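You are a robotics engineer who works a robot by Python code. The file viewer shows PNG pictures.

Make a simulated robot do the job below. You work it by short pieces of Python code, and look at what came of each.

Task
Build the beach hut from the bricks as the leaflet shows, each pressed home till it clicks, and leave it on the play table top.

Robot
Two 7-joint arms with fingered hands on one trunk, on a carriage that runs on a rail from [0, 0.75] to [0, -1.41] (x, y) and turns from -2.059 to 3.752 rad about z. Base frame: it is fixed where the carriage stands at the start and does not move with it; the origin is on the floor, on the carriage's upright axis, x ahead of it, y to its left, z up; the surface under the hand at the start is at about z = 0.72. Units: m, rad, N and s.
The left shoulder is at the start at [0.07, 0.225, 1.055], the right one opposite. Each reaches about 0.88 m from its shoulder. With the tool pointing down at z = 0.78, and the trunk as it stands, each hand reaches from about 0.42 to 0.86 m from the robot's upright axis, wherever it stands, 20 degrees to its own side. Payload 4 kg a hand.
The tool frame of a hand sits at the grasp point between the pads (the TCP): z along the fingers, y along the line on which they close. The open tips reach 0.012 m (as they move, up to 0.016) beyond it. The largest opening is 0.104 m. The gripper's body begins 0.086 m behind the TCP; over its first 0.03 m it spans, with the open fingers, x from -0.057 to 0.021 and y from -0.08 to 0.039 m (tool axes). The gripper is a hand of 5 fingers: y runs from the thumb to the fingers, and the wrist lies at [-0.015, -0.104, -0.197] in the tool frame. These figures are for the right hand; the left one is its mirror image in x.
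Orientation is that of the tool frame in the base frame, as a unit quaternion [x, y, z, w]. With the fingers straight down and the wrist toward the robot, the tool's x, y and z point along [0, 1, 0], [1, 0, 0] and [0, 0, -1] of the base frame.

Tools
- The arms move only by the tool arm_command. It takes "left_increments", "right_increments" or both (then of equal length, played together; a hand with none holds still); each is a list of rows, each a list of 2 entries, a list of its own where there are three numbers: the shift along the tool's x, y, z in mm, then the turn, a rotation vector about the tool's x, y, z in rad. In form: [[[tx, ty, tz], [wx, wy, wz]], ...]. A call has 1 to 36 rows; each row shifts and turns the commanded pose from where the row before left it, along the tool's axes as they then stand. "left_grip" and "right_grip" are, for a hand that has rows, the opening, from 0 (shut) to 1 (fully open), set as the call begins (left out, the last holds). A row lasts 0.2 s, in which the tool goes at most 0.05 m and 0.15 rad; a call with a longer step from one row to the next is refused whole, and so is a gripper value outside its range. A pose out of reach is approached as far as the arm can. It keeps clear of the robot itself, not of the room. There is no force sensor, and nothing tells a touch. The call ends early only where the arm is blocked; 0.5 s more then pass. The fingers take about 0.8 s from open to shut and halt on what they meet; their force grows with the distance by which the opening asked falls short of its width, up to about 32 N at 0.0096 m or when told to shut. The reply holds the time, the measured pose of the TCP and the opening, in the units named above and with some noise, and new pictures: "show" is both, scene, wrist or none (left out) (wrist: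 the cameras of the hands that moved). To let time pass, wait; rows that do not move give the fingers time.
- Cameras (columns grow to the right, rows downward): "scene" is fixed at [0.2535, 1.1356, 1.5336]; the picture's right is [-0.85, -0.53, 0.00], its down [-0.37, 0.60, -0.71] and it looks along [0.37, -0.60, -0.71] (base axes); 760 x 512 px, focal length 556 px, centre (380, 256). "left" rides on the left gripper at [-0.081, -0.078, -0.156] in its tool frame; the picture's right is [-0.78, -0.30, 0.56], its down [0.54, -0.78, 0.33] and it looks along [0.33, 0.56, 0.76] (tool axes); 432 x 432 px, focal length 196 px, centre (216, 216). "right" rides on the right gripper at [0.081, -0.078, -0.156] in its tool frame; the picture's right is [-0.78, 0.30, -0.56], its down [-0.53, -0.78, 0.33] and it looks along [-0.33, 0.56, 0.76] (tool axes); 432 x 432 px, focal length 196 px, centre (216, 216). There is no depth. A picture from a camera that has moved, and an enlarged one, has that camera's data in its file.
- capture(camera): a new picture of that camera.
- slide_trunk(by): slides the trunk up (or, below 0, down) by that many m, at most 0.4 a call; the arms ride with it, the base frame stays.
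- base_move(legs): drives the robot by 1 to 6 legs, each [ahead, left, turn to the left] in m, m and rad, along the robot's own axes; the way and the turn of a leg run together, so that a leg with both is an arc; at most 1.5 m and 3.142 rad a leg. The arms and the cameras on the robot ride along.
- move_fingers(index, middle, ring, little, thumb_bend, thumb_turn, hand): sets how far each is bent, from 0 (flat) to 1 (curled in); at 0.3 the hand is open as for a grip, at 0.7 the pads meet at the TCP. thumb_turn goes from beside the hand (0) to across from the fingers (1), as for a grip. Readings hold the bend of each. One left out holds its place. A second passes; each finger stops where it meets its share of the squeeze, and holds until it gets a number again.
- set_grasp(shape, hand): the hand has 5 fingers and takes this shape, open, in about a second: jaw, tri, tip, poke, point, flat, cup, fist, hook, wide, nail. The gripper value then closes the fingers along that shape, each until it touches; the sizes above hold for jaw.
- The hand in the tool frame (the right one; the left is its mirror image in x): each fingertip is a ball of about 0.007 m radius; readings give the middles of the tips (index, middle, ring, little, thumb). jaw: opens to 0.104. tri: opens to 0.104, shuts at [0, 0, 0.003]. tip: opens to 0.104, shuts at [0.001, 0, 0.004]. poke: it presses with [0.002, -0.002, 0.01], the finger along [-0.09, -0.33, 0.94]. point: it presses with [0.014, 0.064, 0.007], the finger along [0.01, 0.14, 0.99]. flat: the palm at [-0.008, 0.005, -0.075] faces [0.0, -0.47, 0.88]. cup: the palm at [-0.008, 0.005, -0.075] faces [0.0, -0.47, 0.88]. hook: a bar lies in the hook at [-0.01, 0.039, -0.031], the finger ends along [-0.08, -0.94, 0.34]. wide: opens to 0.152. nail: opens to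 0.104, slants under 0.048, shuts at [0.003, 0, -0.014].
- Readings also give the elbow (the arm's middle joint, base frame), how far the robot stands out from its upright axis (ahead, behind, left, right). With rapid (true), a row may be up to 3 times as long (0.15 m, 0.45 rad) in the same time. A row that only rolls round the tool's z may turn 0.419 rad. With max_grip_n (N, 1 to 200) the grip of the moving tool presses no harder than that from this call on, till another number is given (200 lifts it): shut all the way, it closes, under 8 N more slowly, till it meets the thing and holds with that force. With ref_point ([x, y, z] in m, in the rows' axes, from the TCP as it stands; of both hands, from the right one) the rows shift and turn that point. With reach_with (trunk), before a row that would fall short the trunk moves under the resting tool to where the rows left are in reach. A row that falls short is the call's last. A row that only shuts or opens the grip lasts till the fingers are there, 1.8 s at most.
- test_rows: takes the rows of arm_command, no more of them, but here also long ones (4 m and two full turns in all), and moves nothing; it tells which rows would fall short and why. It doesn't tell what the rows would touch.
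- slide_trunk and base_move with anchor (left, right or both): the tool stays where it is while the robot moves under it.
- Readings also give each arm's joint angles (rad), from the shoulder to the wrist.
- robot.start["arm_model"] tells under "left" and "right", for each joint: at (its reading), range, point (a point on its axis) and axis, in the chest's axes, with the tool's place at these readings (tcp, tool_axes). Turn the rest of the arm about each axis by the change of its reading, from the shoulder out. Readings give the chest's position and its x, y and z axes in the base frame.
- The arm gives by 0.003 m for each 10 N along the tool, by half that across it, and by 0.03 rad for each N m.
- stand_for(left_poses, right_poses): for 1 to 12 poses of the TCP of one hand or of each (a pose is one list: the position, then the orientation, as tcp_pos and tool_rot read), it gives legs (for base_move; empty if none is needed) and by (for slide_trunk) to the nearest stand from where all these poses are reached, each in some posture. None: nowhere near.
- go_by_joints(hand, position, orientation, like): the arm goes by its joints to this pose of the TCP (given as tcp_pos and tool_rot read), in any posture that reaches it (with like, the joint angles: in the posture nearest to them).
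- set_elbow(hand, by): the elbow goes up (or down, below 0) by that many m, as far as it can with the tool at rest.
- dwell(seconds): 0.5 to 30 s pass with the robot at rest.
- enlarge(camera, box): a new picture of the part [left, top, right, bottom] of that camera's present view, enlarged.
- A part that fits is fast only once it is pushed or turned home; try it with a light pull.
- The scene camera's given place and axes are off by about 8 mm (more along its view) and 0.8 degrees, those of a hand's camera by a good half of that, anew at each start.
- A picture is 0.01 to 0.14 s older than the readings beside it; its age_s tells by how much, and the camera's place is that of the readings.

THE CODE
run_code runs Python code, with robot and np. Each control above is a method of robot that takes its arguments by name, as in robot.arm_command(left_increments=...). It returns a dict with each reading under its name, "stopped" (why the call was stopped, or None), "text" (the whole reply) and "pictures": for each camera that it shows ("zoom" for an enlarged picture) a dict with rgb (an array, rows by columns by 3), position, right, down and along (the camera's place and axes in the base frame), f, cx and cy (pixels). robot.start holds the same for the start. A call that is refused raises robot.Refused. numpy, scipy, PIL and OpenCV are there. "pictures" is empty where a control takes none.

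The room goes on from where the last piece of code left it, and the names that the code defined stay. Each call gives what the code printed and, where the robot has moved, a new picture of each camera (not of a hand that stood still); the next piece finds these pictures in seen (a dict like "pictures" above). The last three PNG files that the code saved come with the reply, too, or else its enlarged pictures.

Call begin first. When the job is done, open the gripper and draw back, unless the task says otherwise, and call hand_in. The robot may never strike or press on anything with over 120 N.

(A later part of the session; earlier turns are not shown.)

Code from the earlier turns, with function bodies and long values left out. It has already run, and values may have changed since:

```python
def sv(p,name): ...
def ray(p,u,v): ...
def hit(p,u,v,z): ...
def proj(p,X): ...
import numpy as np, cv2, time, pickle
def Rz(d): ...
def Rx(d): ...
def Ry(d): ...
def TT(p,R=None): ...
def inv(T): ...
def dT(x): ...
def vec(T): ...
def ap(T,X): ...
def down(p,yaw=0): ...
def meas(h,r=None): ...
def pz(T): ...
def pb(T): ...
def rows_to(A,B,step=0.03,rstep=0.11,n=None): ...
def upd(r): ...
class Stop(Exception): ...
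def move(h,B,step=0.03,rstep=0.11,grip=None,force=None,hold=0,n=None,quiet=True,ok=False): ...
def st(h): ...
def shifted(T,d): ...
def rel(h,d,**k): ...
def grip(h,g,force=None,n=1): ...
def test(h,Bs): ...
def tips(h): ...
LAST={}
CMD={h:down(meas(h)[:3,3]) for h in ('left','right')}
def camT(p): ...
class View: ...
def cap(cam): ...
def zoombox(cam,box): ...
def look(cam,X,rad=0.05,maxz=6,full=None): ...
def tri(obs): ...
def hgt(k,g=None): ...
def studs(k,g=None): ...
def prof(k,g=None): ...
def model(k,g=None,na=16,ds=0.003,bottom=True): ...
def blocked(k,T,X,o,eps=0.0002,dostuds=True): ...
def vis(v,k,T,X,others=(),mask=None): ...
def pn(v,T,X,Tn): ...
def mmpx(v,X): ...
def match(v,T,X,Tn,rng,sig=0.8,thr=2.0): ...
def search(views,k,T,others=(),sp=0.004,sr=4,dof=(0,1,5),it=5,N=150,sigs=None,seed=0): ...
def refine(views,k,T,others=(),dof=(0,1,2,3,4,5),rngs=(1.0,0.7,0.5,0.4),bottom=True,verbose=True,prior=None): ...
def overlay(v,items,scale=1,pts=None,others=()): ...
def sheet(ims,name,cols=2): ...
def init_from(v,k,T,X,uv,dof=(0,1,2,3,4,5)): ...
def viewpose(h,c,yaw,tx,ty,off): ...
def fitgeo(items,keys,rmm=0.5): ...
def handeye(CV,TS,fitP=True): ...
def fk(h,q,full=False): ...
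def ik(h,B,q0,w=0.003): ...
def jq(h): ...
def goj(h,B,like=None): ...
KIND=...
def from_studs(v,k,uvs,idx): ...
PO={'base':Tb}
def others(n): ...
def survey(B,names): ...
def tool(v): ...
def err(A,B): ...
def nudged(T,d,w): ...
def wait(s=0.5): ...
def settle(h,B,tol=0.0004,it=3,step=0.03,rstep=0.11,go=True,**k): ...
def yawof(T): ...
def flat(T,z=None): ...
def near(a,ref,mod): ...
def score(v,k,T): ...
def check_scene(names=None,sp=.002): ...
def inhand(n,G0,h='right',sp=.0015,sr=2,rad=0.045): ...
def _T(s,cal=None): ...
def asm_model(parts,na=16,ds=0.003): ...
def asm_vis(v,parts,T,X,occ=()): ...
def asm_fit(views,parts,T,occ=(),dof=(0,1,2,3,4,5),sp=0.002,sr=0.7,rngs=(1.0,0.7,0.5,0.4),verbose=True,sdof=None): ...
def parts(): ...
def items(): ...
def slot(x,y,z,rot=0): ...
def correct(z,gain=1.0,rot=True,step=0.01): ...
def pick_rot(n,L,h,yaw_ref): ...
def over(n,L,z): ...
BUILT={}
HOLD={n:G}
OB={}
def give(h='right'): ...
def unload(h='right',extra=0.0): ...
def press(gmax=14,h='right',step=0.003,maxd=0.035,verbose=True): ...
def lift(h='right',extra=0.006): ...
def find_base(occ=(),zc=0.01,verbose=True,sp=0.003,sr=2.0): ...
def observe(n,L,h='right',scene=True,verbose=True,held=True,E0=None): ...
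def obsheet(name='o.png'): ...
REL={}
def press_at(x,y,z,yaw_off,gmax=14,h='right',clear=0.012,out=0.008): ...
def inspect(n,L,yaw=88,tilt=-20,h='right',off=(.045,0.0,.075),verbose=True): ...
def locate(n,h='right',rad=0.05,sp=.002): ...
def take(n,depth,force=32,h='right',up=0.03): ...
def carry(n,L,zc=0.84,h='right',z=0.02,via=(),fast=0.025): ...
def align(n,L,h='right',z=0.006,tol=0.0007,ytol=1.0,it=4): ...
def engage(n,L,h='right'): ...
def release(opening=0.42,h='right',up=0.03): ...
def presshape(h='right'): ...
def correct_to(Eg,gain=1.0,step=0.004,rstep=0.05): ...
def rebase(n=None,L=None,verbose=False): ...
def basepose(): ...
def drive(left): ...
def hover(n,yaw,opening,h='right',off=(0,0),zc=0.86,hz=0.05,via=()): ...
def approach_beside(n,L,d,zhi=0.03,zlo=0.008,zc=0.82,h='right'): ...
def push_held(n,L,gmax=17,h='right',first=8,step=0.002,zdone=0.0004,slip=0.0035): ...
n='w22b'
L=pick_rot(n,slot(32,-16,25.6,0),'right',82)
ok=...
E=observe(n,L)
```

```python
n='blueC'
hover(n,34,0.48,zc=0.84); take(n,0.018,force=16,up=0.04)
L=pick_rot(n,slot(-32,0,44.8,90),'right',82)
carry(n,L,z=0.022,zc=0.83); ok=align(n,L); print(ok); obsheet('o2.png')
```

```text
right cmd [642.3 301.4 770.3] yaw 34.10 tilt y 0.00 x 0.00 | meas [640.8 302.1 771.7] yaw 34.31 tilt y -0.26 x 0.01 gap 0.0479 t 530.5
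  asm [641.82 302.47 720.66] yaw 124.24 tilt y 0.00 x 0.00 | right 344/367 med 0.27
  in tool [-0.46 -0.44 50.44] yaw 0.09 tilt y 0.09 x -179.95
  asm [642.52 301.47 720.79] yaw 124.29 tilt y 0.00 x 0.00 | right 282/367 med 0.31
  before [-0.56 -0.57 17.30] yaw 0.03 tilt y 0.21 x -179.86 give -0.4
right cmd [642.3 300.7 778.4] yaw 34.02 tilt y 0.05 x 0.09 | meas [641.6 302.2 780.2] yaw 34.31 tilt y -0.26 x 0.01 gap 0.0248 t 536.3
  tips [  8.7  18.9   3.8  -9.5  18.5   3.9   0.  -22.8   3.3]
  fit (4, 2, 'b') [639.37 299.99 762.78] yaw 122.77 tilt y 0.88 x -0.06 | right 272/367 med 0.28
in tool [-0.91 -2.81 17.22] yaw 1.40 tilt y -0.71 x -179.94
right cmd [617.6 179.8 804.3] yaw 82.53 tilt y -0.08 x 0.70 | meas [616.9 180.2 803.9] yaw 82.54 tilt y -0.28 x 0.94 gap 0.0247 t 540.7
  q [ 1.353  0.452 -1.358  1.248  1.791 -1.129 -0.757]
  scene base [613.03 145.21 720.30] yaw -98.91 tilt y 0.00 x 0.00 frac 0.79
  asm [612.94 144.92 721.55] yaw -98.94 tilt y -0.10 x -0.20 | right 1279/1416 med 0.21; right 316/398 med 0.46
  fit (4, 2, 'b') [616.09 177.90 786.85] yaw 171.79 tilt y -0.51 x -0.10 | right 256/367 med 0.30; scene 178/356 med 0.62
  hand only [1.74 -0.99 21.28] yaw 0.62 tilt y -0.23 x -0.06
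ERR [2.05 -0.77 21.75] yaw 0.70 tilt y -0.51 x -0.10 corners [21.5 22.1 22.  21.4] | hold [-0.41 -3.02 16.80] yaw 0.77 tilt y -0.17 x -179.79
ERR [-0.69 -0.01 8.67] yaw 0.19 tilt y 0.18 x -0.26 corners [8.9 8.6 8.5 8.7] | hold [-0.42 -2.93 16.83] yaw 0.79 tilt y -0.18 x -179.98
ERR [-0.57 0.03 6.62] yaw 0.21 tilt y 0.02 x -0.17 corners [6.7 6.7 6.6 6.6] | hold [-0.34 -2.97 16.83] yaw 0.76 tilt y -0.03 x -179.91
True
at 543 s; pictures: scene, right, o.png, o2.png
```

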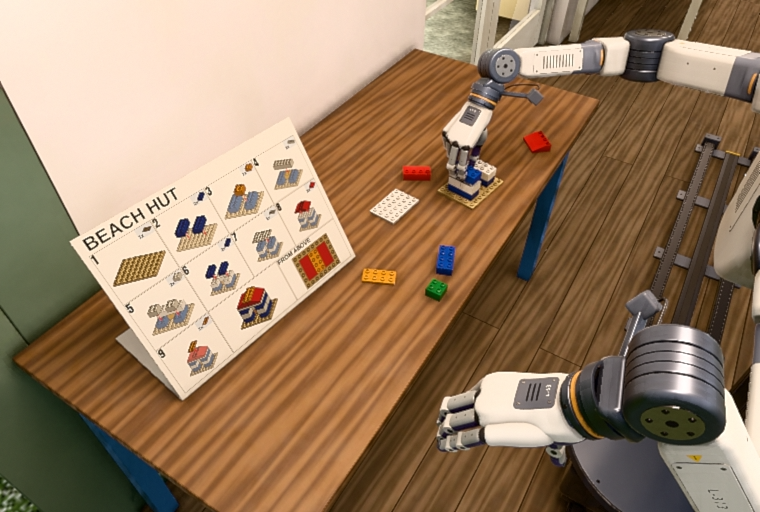

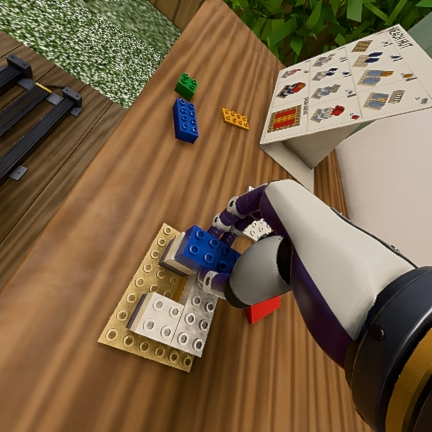

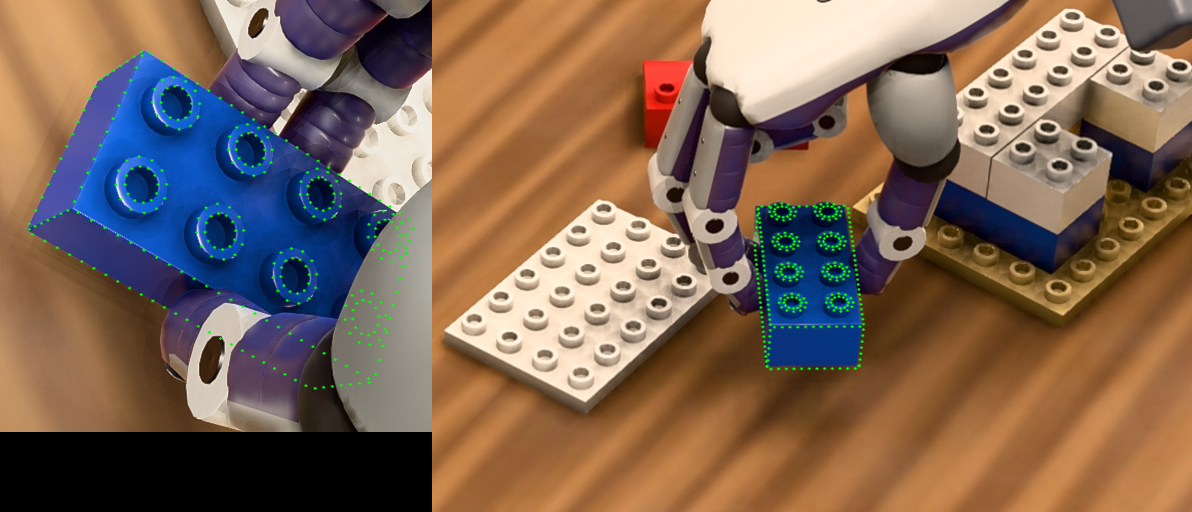

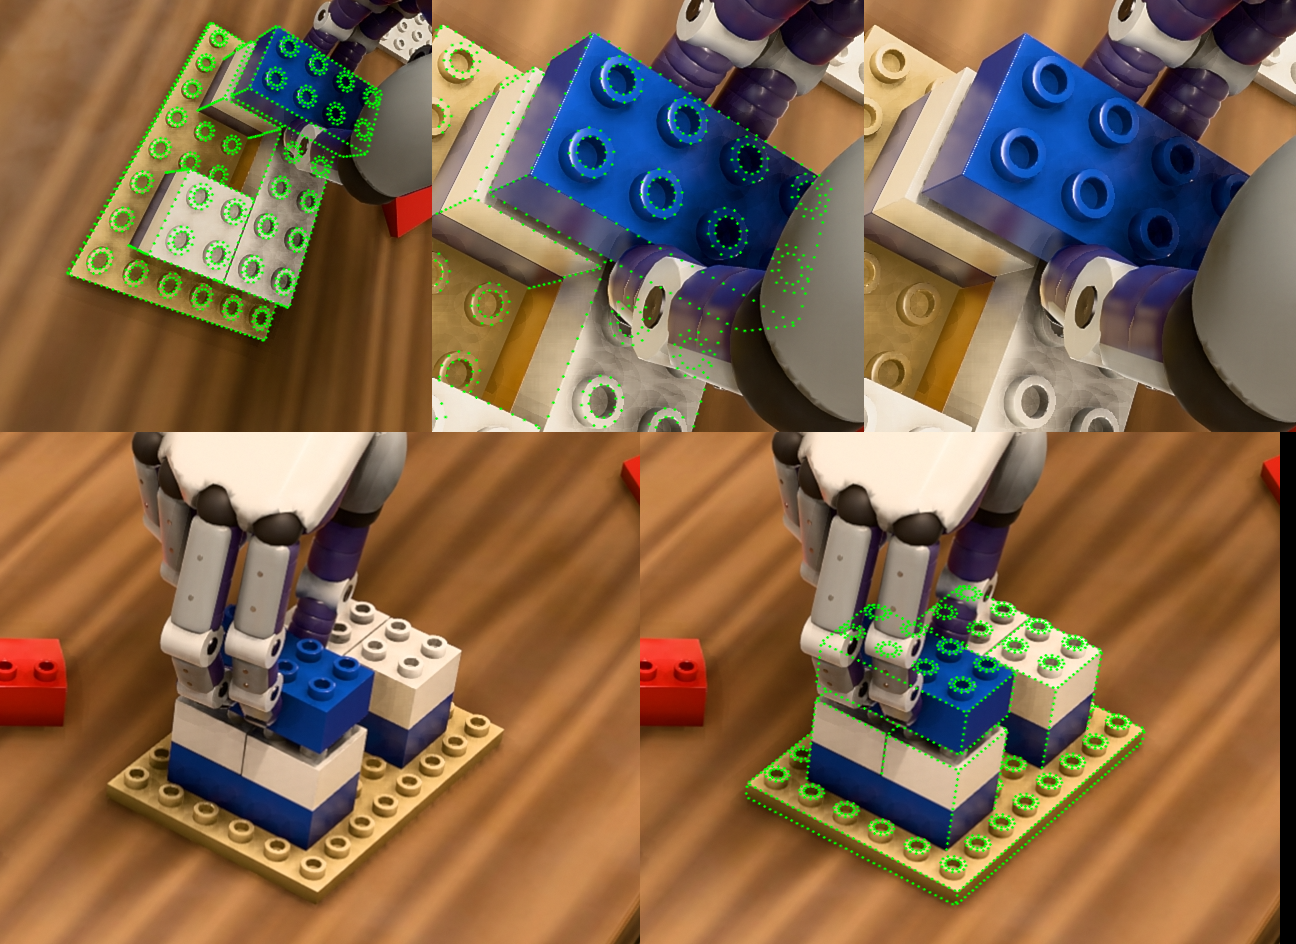

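```python
ok=engage(n,L); print(ok)
if ok:
    grip('right',0,force=26); push_held(n,L,first=10,gmax=16.5)
obsheet()
```

```text
ERR [-0.09 0.05 3.62] yaw -0.02 tilt y 0.40 x 0.50 corners [3.7 3.3 3.5 4. ] | hold [-0.45 -3.02 16.19] yaw 0.55 tilt y -0.34 x -179.14
  give 2.0
True
  press z/give: 785.0/4.7 784.8/7.5 784.4/9.9 784.1/10.6
ERR [-0.12 0.06 3.05] yaw -0.04 tilt y 0.54 x 0.79 corners [3.1 2.5 3.  3.6] | hold [-0.00 -3.08 15.35] yaw 0.53 tilt y -0.20 x -178.60
   give 10.6
ERR [-0.08 0.06 2.84] yaw -0.03 tilt y 0.80 x 0.52 corners [3.1 2.2 2.5 3.4] | hold [0.04 -3.17 15.11] yaw 0.40 tilt y -0.31 x -178.80
   give 12.1
ERR [-0.10 0.08 0.57] yaw -0.01 tilt y 1.09 x 0.30 corners [ 1.1 -0.1  0.   1.3] | hold [-0.01 -3.20 15.19] yaw 0.37 tilt y -0.66 x -179.03
   give 11.9
ERR [-0.08 0.13 0.29] yaw -0.01 tilt y 0.73 x 0.09 corners [ 0.7 -0.1 -0.1  0.7] | hold [0.05 -3.30 14.97] yaw 0.35 tilt y -0.25 x -179.14
   give 13.4
at 552 s; pictures: scene, right, o.png
```

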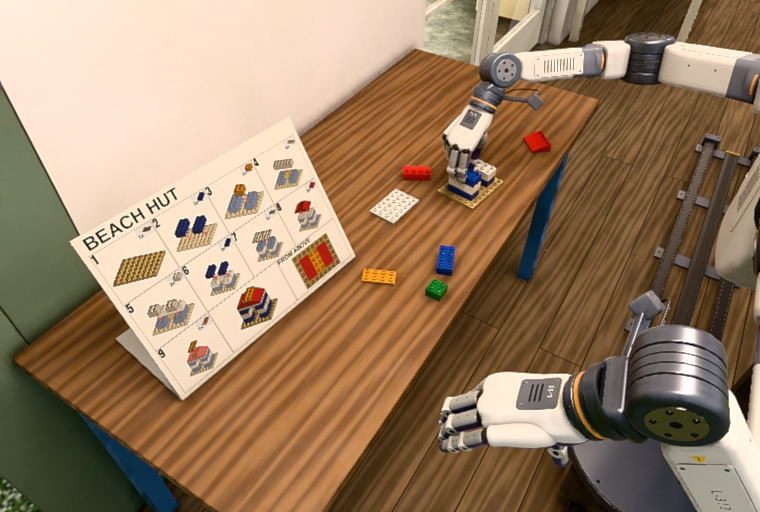

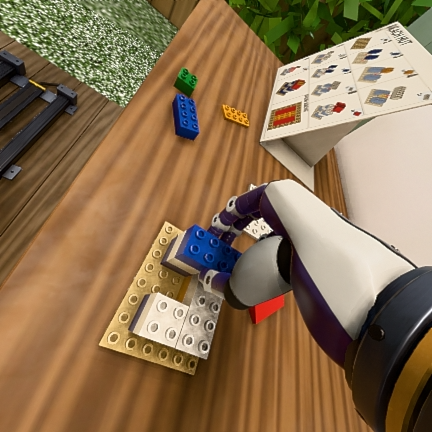

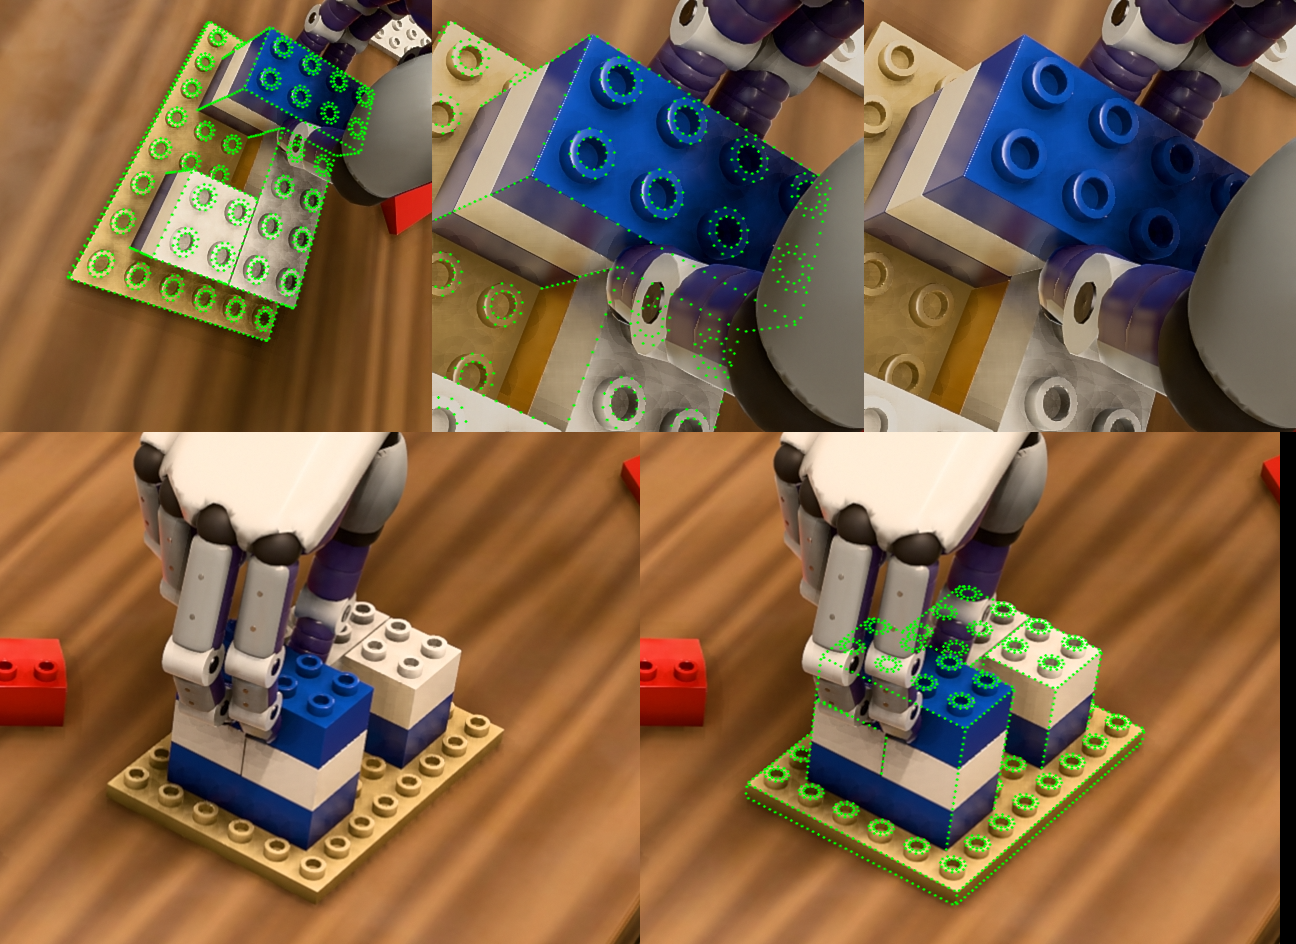

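```python
press(15.5,maxd=0.004); release(0.44,up=0.035); presshape(); REL[n]=np.eye(4); wait()
E=observe(n,L,held=False,verbose=False)
press_at(-32,14,44.8+19.2+3.5,90,gmax=14,out=0.03)
inspect(n,L,yaw=60,tilt=-15); obsheet()
```

```text
press z/give: 781.0/15.9
ERR [0.02 -0.09 0.27] yaw 0.14 tilt y 0.60 x -0.38 corners [ 0.7  0.  -0.2  0.5] 
  press z/give: 800.0/-0.1 798.1/1.0 797.4/3.3 796.4/5.3 796.3/8.2 797.2/12.1 797.4/14.5
  scene base [611.87 147.99 720.30] yaw -99.12 tilt y 0.00 x 0.00 frac 0.80
  asm [610.66 148.29 721.49] yaw -99.14 tilt y -0.06 x -0.20 | right 1283/1417 med 0.24; right 315/359 med 0.37
  fit (4, 2, 'b') [616.90 179.56 765.23] yaw 171.03 tilt y -0.06 x 0.12 | right 306/336 med 0.22; scene 292/326 med 0.42
  hand only [-0.05 -0.10 -0.09] yaw 0.14 tilt y -0.04 x 0.10
ERR [0.04 0.03 0.13] yaw 0.15 tilt y -0.06 x 0.12 corners [0.1 0.1 0.2 0.1]
at 574 s; pictures: scene, right, o.png
```

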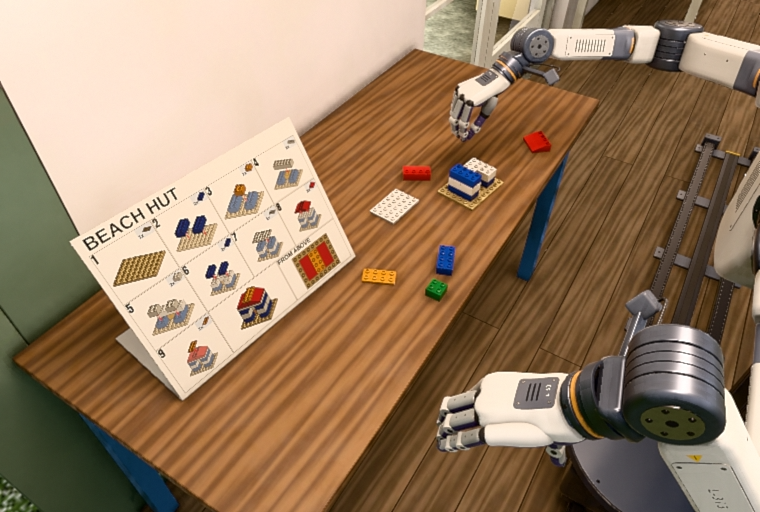

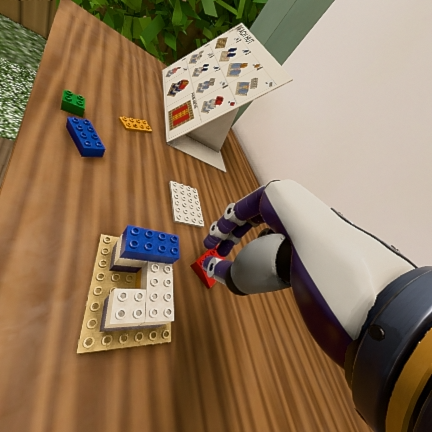

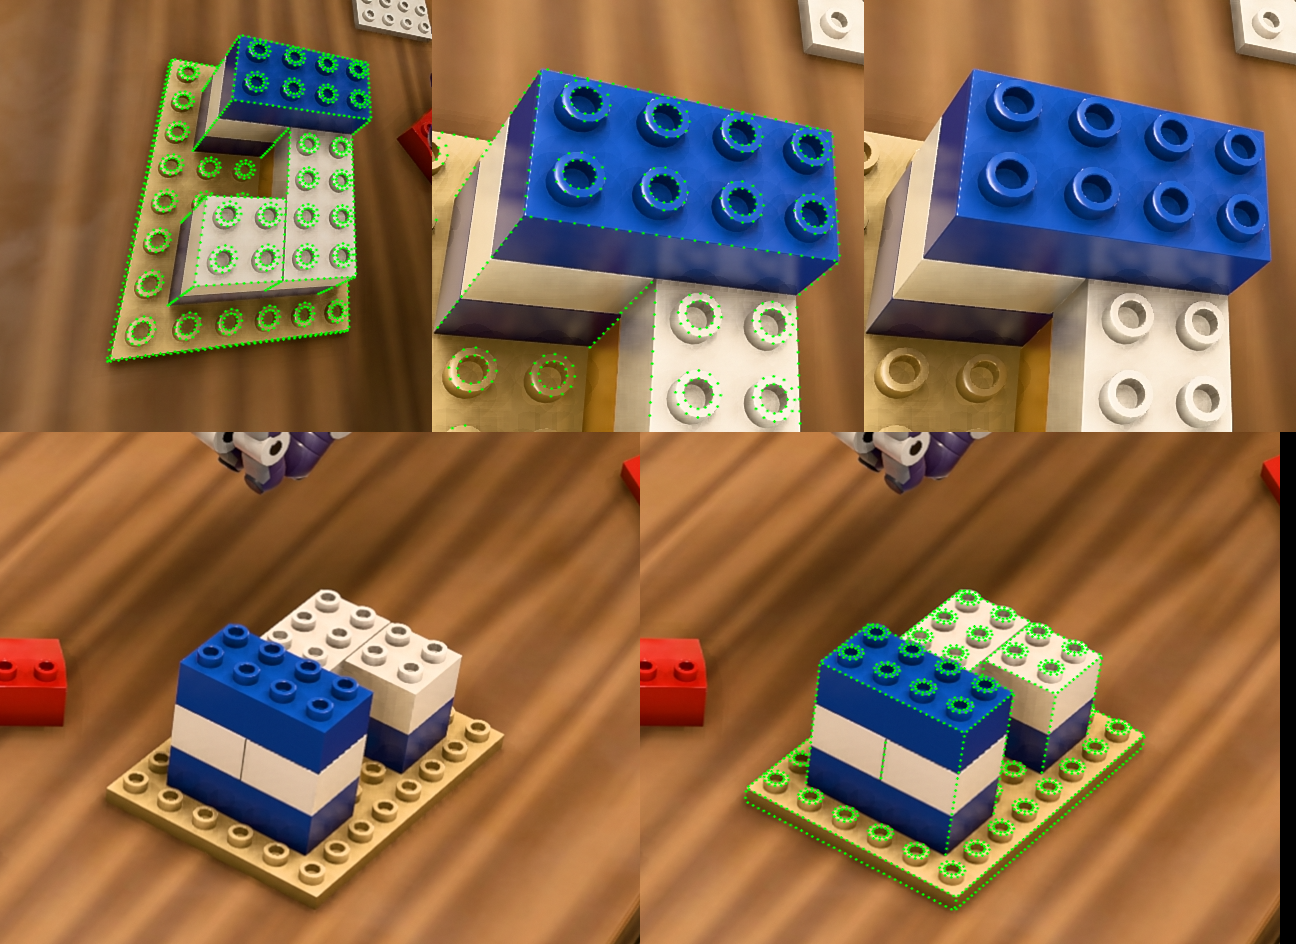

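```python
BUILT[n]=L
n='blueD'
hover(n,22,0.5,zc=0.86); take(n,0.0185,force=16,up=0.04)
L=pick_rot(n,slot(32,0,44.8,90),'right',82)
carry(n,L,z=0.03,zc=0.85); ok=align(n,L); print(ok); obsheet('o2.png')
```

```text
right cmd [551.8 392.7 770.3] yaw 21.92 tilt y 0.00 x 0.00 | meas [550.8 392.9 770.5] yaw 21.92 tilt y 0.00 x 0.00 gap 0.0503 t 578.7
  asm [551.17 392.53 721.19] yaw 111.98 tilt y 0.00 x 0.00 | right 343/367 med 0.32
  in tool [-0.41 -1.27 49.90] yaw 0.03 tilt y 0.02 x 179.96
  asm [550.02 391.70 720.81] yaw 111.81 tilt y 0.00 x 0.00 | right 346/367 med 0.31
  in tool [-0.18 -0.29 49.88] yaw 0.02 tilt y 0.04 x 179.95
  asm [550.48 392.67 720.74] yaw 111.93 tilt y 0.00 x 0.00 | right 306/367 med 0.32
  before [-0.07 -0.40 18.62] yaw 0.02 tilt y 0.02 x 179.95 give 0.8
right cmd [550.5 391.5 779.0] yaw 21.87 tilt y -0.09 x 0.06 | meas [549.6 391.3 778.2] yaw 21.92 tilt y 0.00 x 0.00 gap 0.0257 t 585.1
  tips [  7.3  18.9   3.5  -8.7  18.1   3.9  -0.1 -22.5   2.8]
  fit (4, 2, 'b') [547.16 392.22 761.41] yaw 109.08 tilt y 0.09 x 0.61 | right 261/363 med 0.32
in tool [0.12 -2.76 18.55] yaw 2.79 tilt y -0.07 x -179.36
right cmd [607.2 118.9 813.7] yaw 83.67 tilt y -0.64 x 0.04 | meas [606.2 119.9 813.5] yaw 83.58 tilt y -0.92 x -0.06 gap 0.0257 t 590.1
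  q [ 1.314  0.606 -1.295  1.347  1.812 -1.171 -0.836]
  scene base [611.91 147.88 720.30] yaw -99.14 tilt y 0.00 x 0.00 frac 0.82
  asm [612.01 147.16 720.85] yaw -99.25 tilt y -0.29 x -0.17 | right 1073/1346 med 0.30; right 484/678 med 0.46
  fit (4, 2, 'b') [605.51 116.79 793.90] yaw 170.62 tilt y 1.05 x -0.82 | right 266/367 med 0.30; scene 202/356 med 0.53
  hand only [1.40 -0.32 28.75] yaw -0.21 tilt y 0.99 x -0.86
ERR [1.37 -0.29 28.80] yaw -0.24 tilt y 1.05 x -0.82 corners [29.6 28.4 28.  29.2] | hold [-0.35 -3.10 18.31] yaw 2.93 tilt y -0.72 x -179.46
ERR [-0.66 -0.46 8.93] yaw 0.98 tilt y -0.24 x -0.06 corners [8.8 9.1 9.  8.8] | hold [-0.58 -3.05 18.24] yaw 1.88 tilt y -0.52 x -179.70
ERR [0.07 -0.15 6.23] yaw 0.65 tilt y -0.20 x -0.82 corners [6.4 6.6 6.1 5.9] | hold [-0.34 -3.11 18.38] yaw 1.69 tilt y -0.53 x 179.57
True
at 593 s; pictures: scene, right, o.png, o2.png
```

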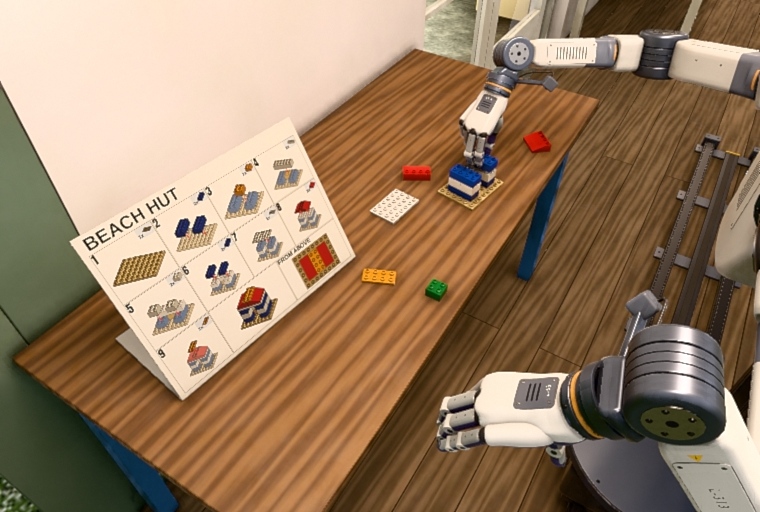

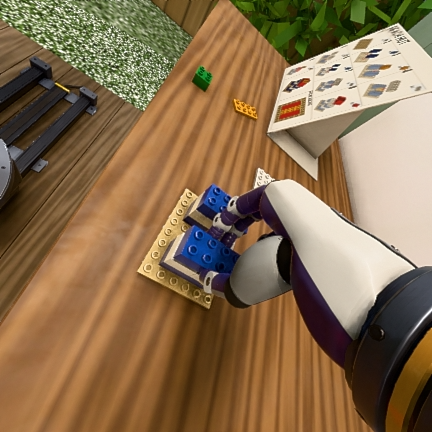

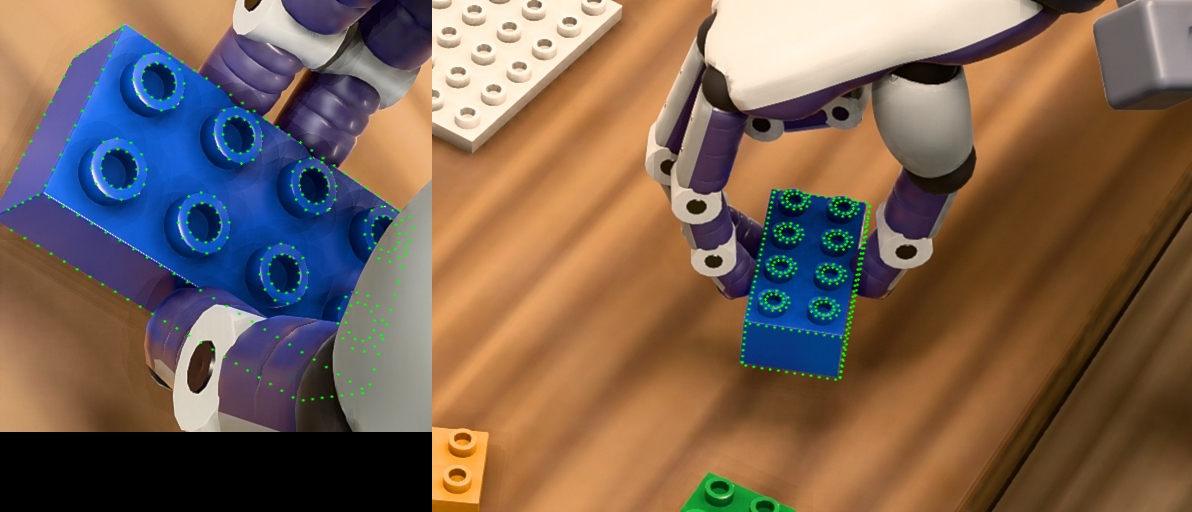

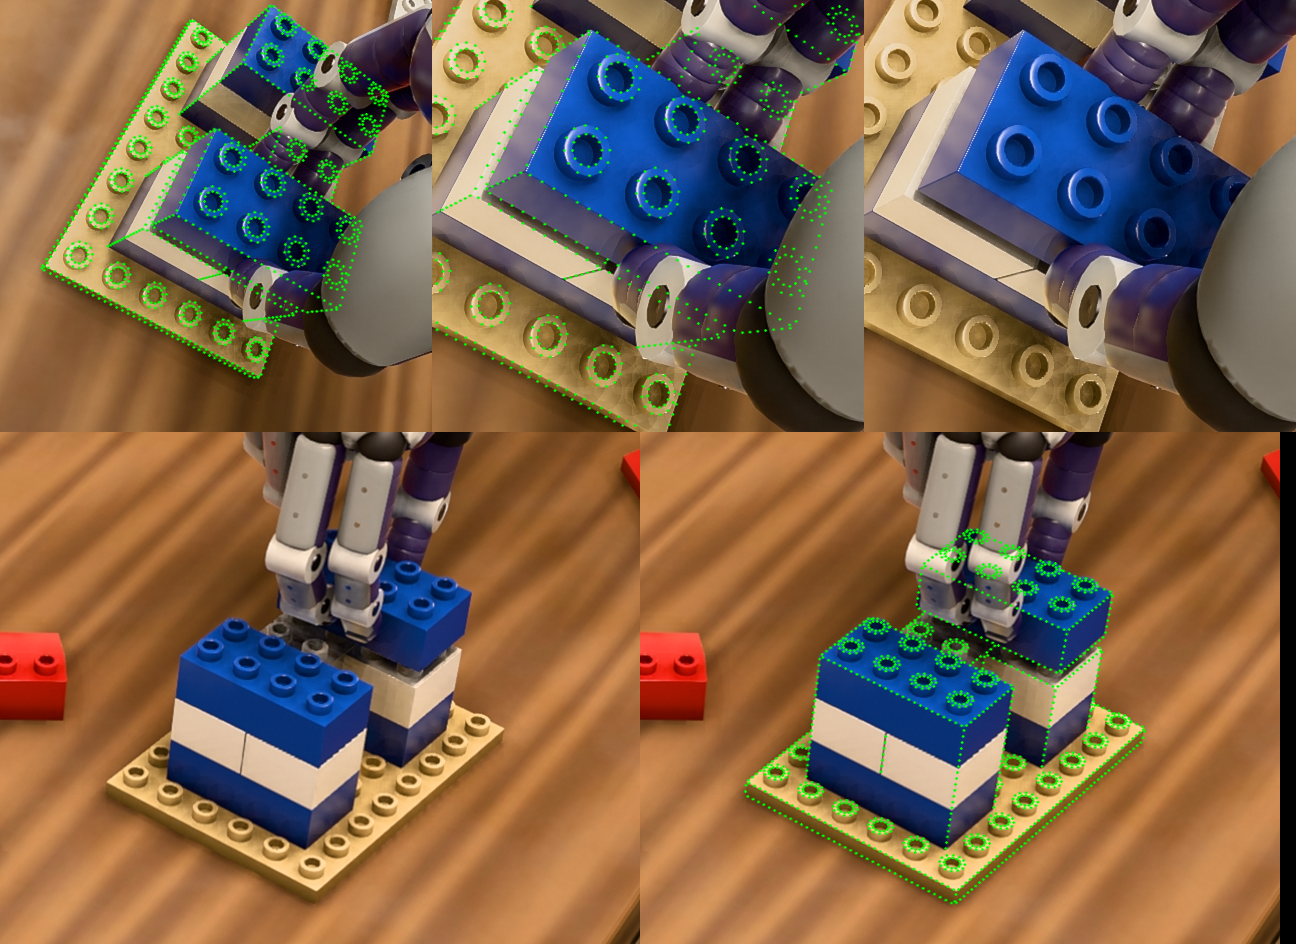

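```python
ok=engage(n,L); print(ok)
if ok:
    grip('right',0,force=26); push_held(n,L,first=10,gmax=16.5)
obsheet()
```

```text
ERR [-0.07 0.00 3.47] yaw -0.10 tilt y 0.70 x -0.48 corners [4.  3.2 2.9 3.7] | hold [-0.34 -3.29 17.99] yaw 2.27 tilt y -1.00 x 179.57
  give 1.0
True
  press z/give: 786.9/4.3 786.6/7.0 785.9/9.3 785.8/10.2
ERR [-0.02 -0.02 2.90] yaw -0.17 tilt y 0.26 x -0.81 corners [3.3 3.  2.5 2.8] | hold [-0.13 -3.39 17.11] yaw 2.52 tilt y -0.30 x 179.42
   give 10.2
ERR [-0.05 -0.06 2.67] yaw -0.06 tilt y 0.03 x -0.59 corners [2.9 2.8 2.5 2.5] | hold [0.21 -3.37 16.97] yaw 2.32 tilt y -0.00 x 179.72
   give 11.8
ERR [-0.06 0.06 1.47] yaw -0.12 tilt y -2.24 x -0.21 corners [0.3 2.8 2.7 0.2] | hold [0.75 -3.48 16.74] yaw 2.34 tilt y 2.17 x -179.86
   give 12.5
ERR [-0.02 0.06 0.06] yaw -0.12 tilt y 0.20 x -0.13 corners [ 0.2 -0.  -0.1  0.1] | hold [0.24 -3.51 16.84] yaw 2.33 tilt y -0.15 x -179.84
   give 11.8
at 602 s; pictures: scene, right, o.png
```

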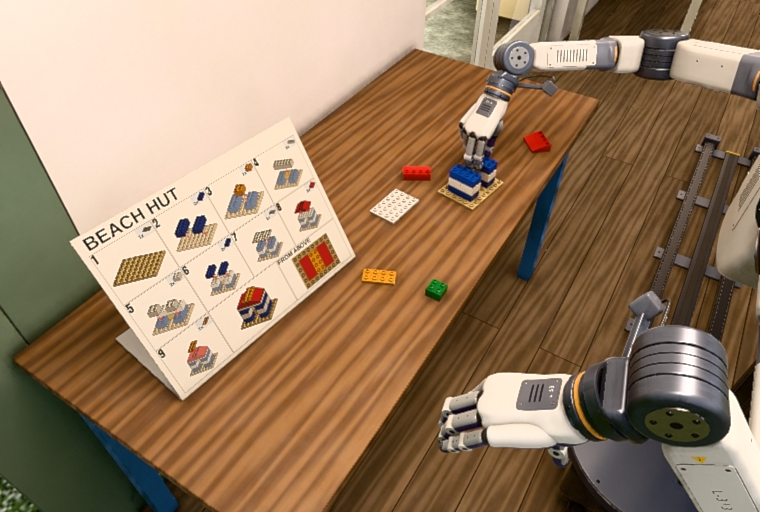

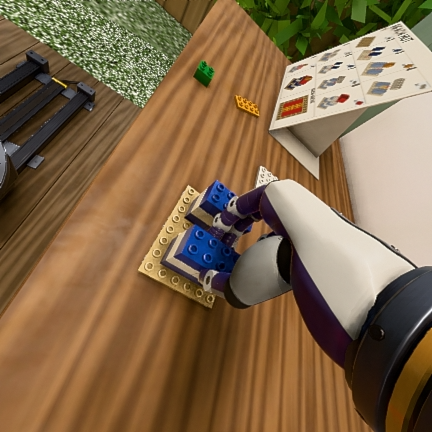

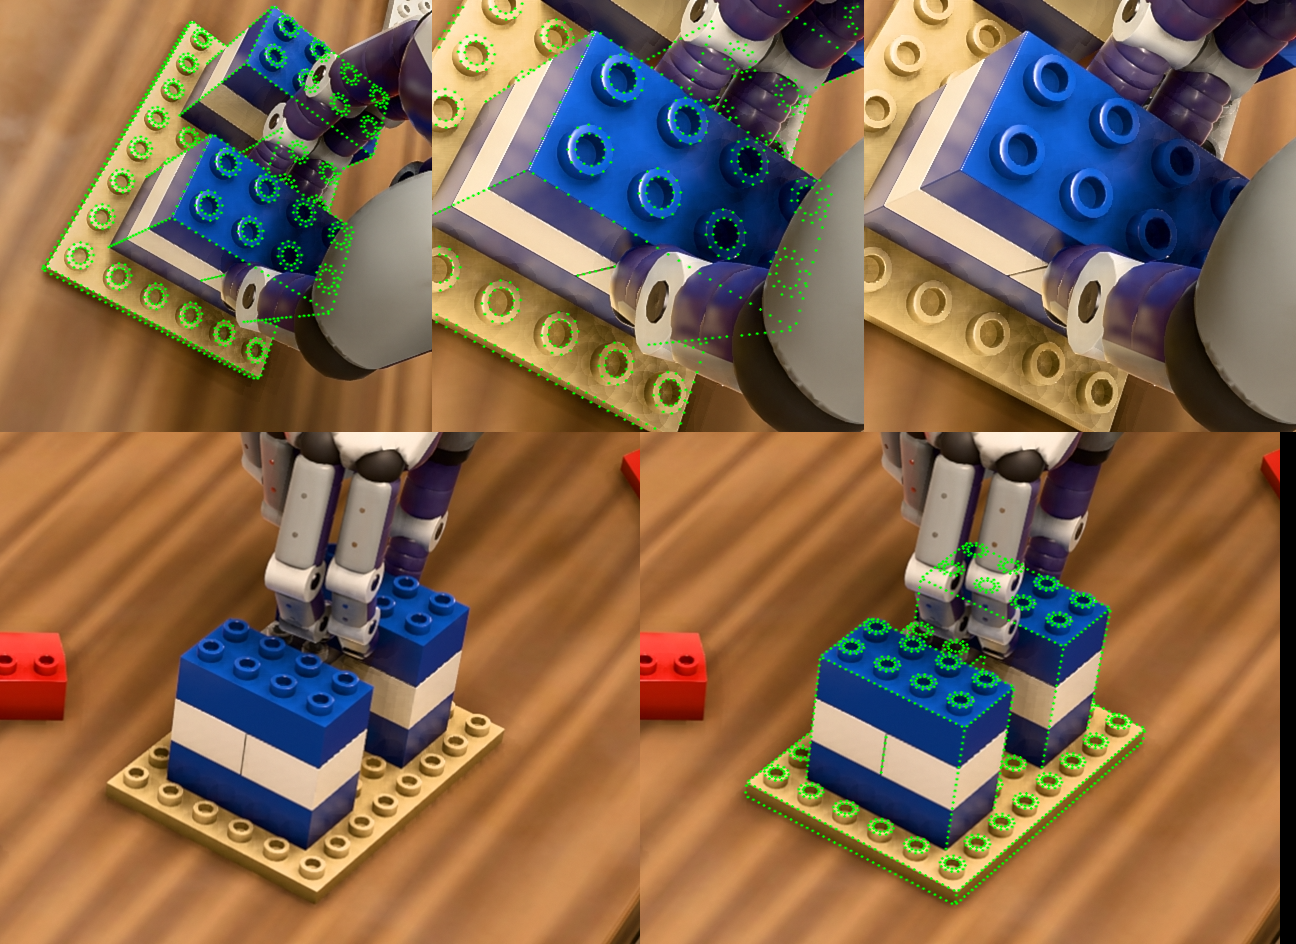

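```python
press(15,maxd=0.005); release(0.42,up=0.04); wait()
inspect(n,L,yaw=60,tilt=-15); BUILT[n]=L
print('blueC',end=' '); observe('blueC',BUILT['blueC'],held=False,E0=np.eye(4),verbose=False)
obsheet()
```

```text
press z/give: 781.0/14.4 781.2/15.6
  scene base [612.66 152.59 720.30] yaw -98.67 tilt y 0.00 x 0.00 frac 0.83
  asm [613.17 152.38 720.69] yaw -98.69 tilt y -0.27 x -0.20 | right 1199/1323 med 0.30; right 557/633 med 0.40
  fit (4, 2, 'b') [607.78 120.93 765.09] yaw 171.31 tilt y -0.09 x -0.03 | right 296/336 med 0.19; scene 271/325 med 0.38
  hand only [-0.13 -0.25 -0.35] yaw -0.06 tilt y 0.02 x -0.24
ERR [0.04 0.04 -0.01] yaw -0.01 tilt y -0.09 x -0.03 corners [-0.1  0.1  0.  -0.1] 
blueC ERR [0.03 -0.07 0.08] yaw 0.12 tilt y -0.02 x -0.08 corners [0.1 0.1 0.1 0.1]
at 610 s; pictures: scene, right, o.png
```

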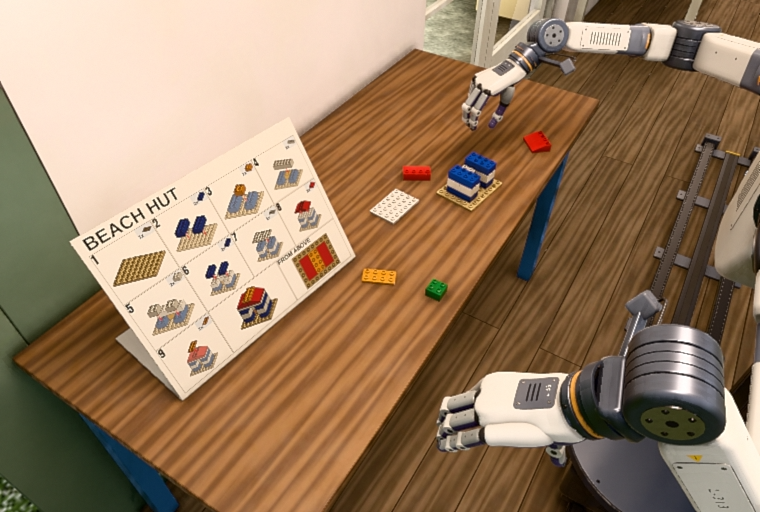

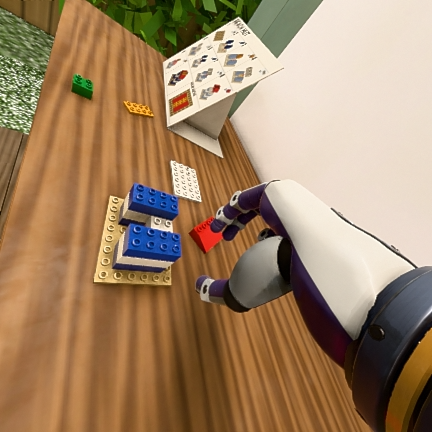

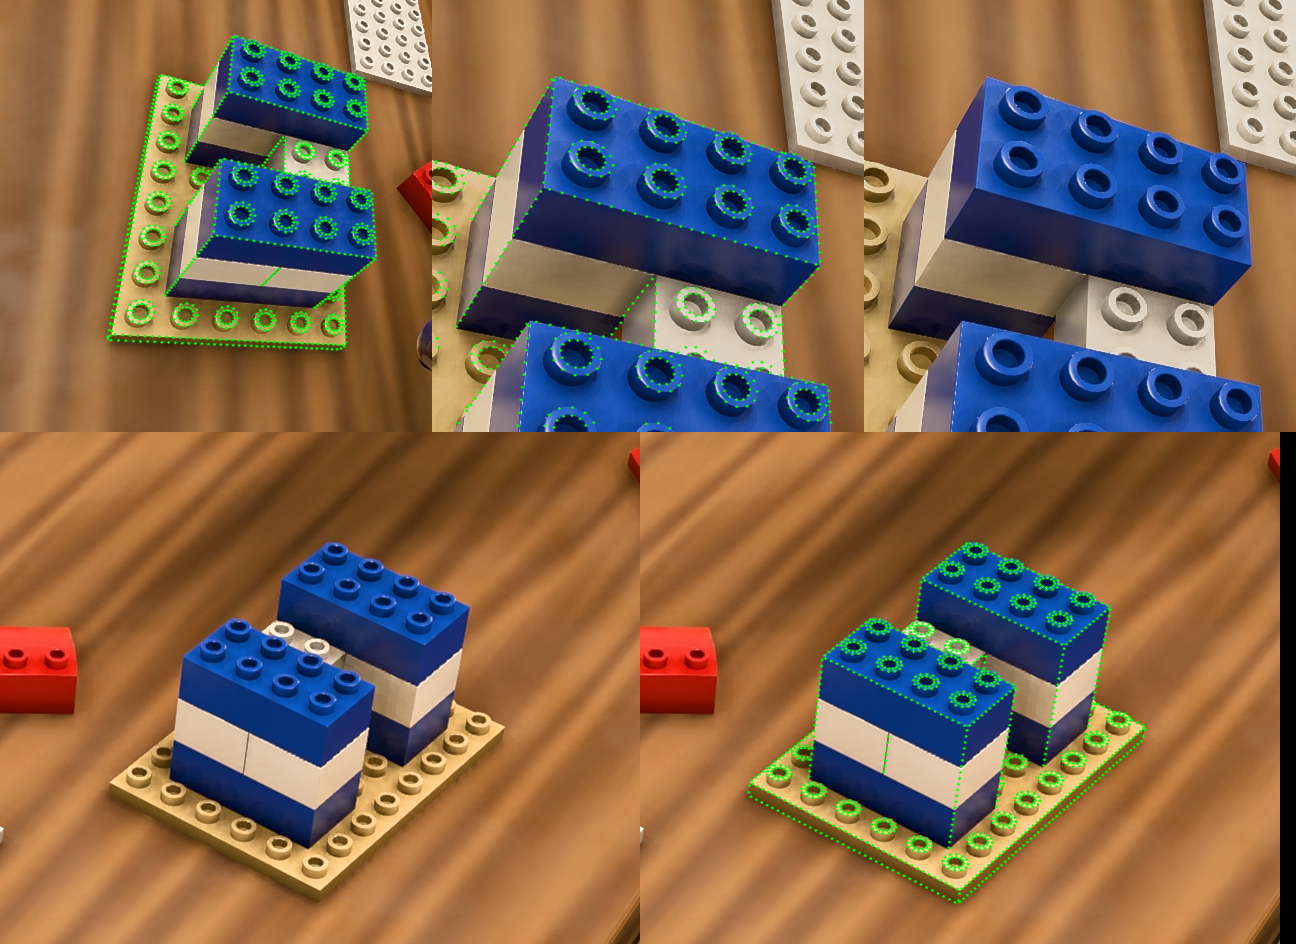

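```python
n='wplate'
hover(n,-5,0.74,zc=0.85,hz=0.035)
print(tips('right')*1e3, LAST['r']['right_finger_gap'])
v,T,B=OB['pick']
sheet([overlay(v,[(KIND[n],T)]),look('scene',T[:3,3]+[0,0,.02],0.06)],'o.png')
```

```text
right cmd [726.0 298.4 755.3] yaw -5.34 tilt y 0.00 x 0.00 | meas [724.0 299.9 755.6] yaw -5.27 tilt y -0.16 x 0.01 gap 0.0776 t 615.5
  asm [724.21 299.55 720.76] yaw 84.71 tilt y 0.00 x 0.00 | right 824/931 med 0.18
  in tool [-0.24 -0.37 34.99] yaw -0.10 tilt y 0.08 x -179.90
[[  9.2  45.8   4.6]
 [ -8.4  45.1   3.8]
 [-24.8  -7.3 -57. ]
 [-35.9  -7.9 -62.2]
 [ -0.6 -45.8   3.1]] 0.0776
at 616 s; pictures: scene, right, o.png
```

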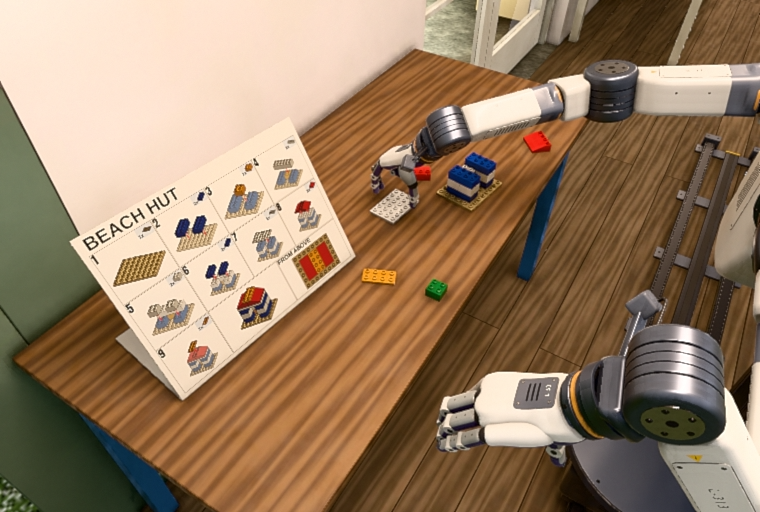

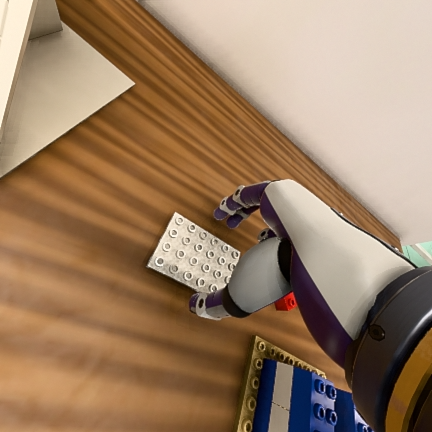

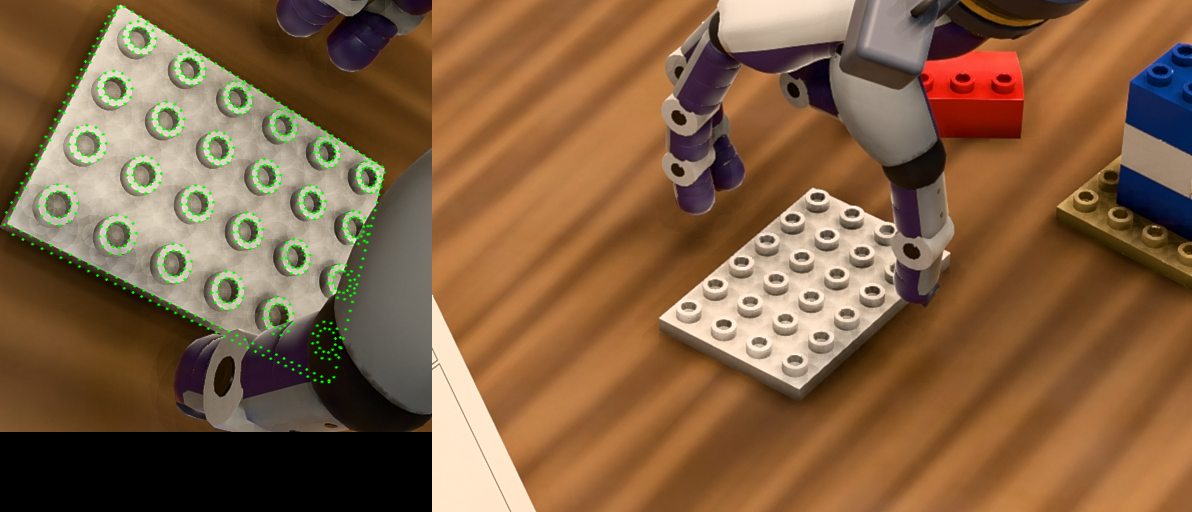

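```python
grip('right',0.69); wait()
move('right',shifted(CMD['right'],[0,0,-0.021])@TT([0,0,0],Rx(-1.1)),step=0.008,hold=1); wait()
def depth_now(n,h='right'):
    k=KIND[n]; v=look(h,PO[n][:3,3]+[0,0,.005],max(.045,k[0]*.008+.012))
    T=search([v],k,PO[n],sp=.0015,sr=1,dof=(0,1,2,5)); T=asm_fit([v],[(k,np.eye(4))],T,dof=(0,1,2,5),sp=0,verbose=False); G=inv(tool(v))@T
    print('in tool',pb(G),'frac %.2f give %.1f z %.1f'%(LAST['frac'],give(h),meas(h)[2,3]*1e3),(tips(h)[[0,1,4]].ravel()*1e3).round(1)); return v,T,G
v,T,G=depth_now(n)
for i in range(6):
    if G[2,3]<0.0111: break
    rel('right',[0,0,-0.0009],hold=1); wait(); v,T,G=depth_now(n)
    if give()>2.0: break
sheet([overlay(v,[(KIND[n],T)]),look('scene',T[:3,3]+[0,0,.02],0.06)],'o.png')
```

```text
in tool [-0.22 -0.89 14.32] yaw -0.11 tilt y 0.10 x -179.06 frac 0.78 give 1.6 z 735.9 [  9.   43.1   4.   -9.   43.1   5.1   0.2 -44.1   3.1]
in tool [-0.26 -0.86 13.33] yaw -0.11 tilt y 0.07 x -179.05 frac 0.77 give 0.7 z 734.1 [  9.   43.1   4.   -9.   43.1   5.1   0.2 -44.1   3.1]
in tool [-0.26 -0.83 12.21] yaw -0.11 tilt y 0.10 x -179.10 frac 0.75 give -0.1 z 732.4 [  9.   43.1   4.   -9.   43.1   5.1   0.2 -44.1   3.1]
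in tool [-0.21 -0.76 11.63] yaw -0.10 tilt y 0.06 x -179.12 frac 0.77 give 0.4 z 732.0 [  9.   43.1   4.   -9.   43.1   5.1   0.2 -44.1   3.1]
in tool [-0.51 -0.82 11.78] yaw -0.12 tilt y -0.32 x -178.84 frac 0.76 give 1.5 z 732.2 [  9.   43.1   4.   -9.   43.1   5.1   0.2 -44.1   3.1]
in tool [-0.46 -0.82 11.35] yaw -0.11 tilt y -0.31 x -178.81 frac 0.76 give 2.1 z 731.9 [  9.   43.1   4.   -9.   43.1   5.1   0.2 -44.1   3.1]
at 624 s; pictures: scene, right, o.png
```

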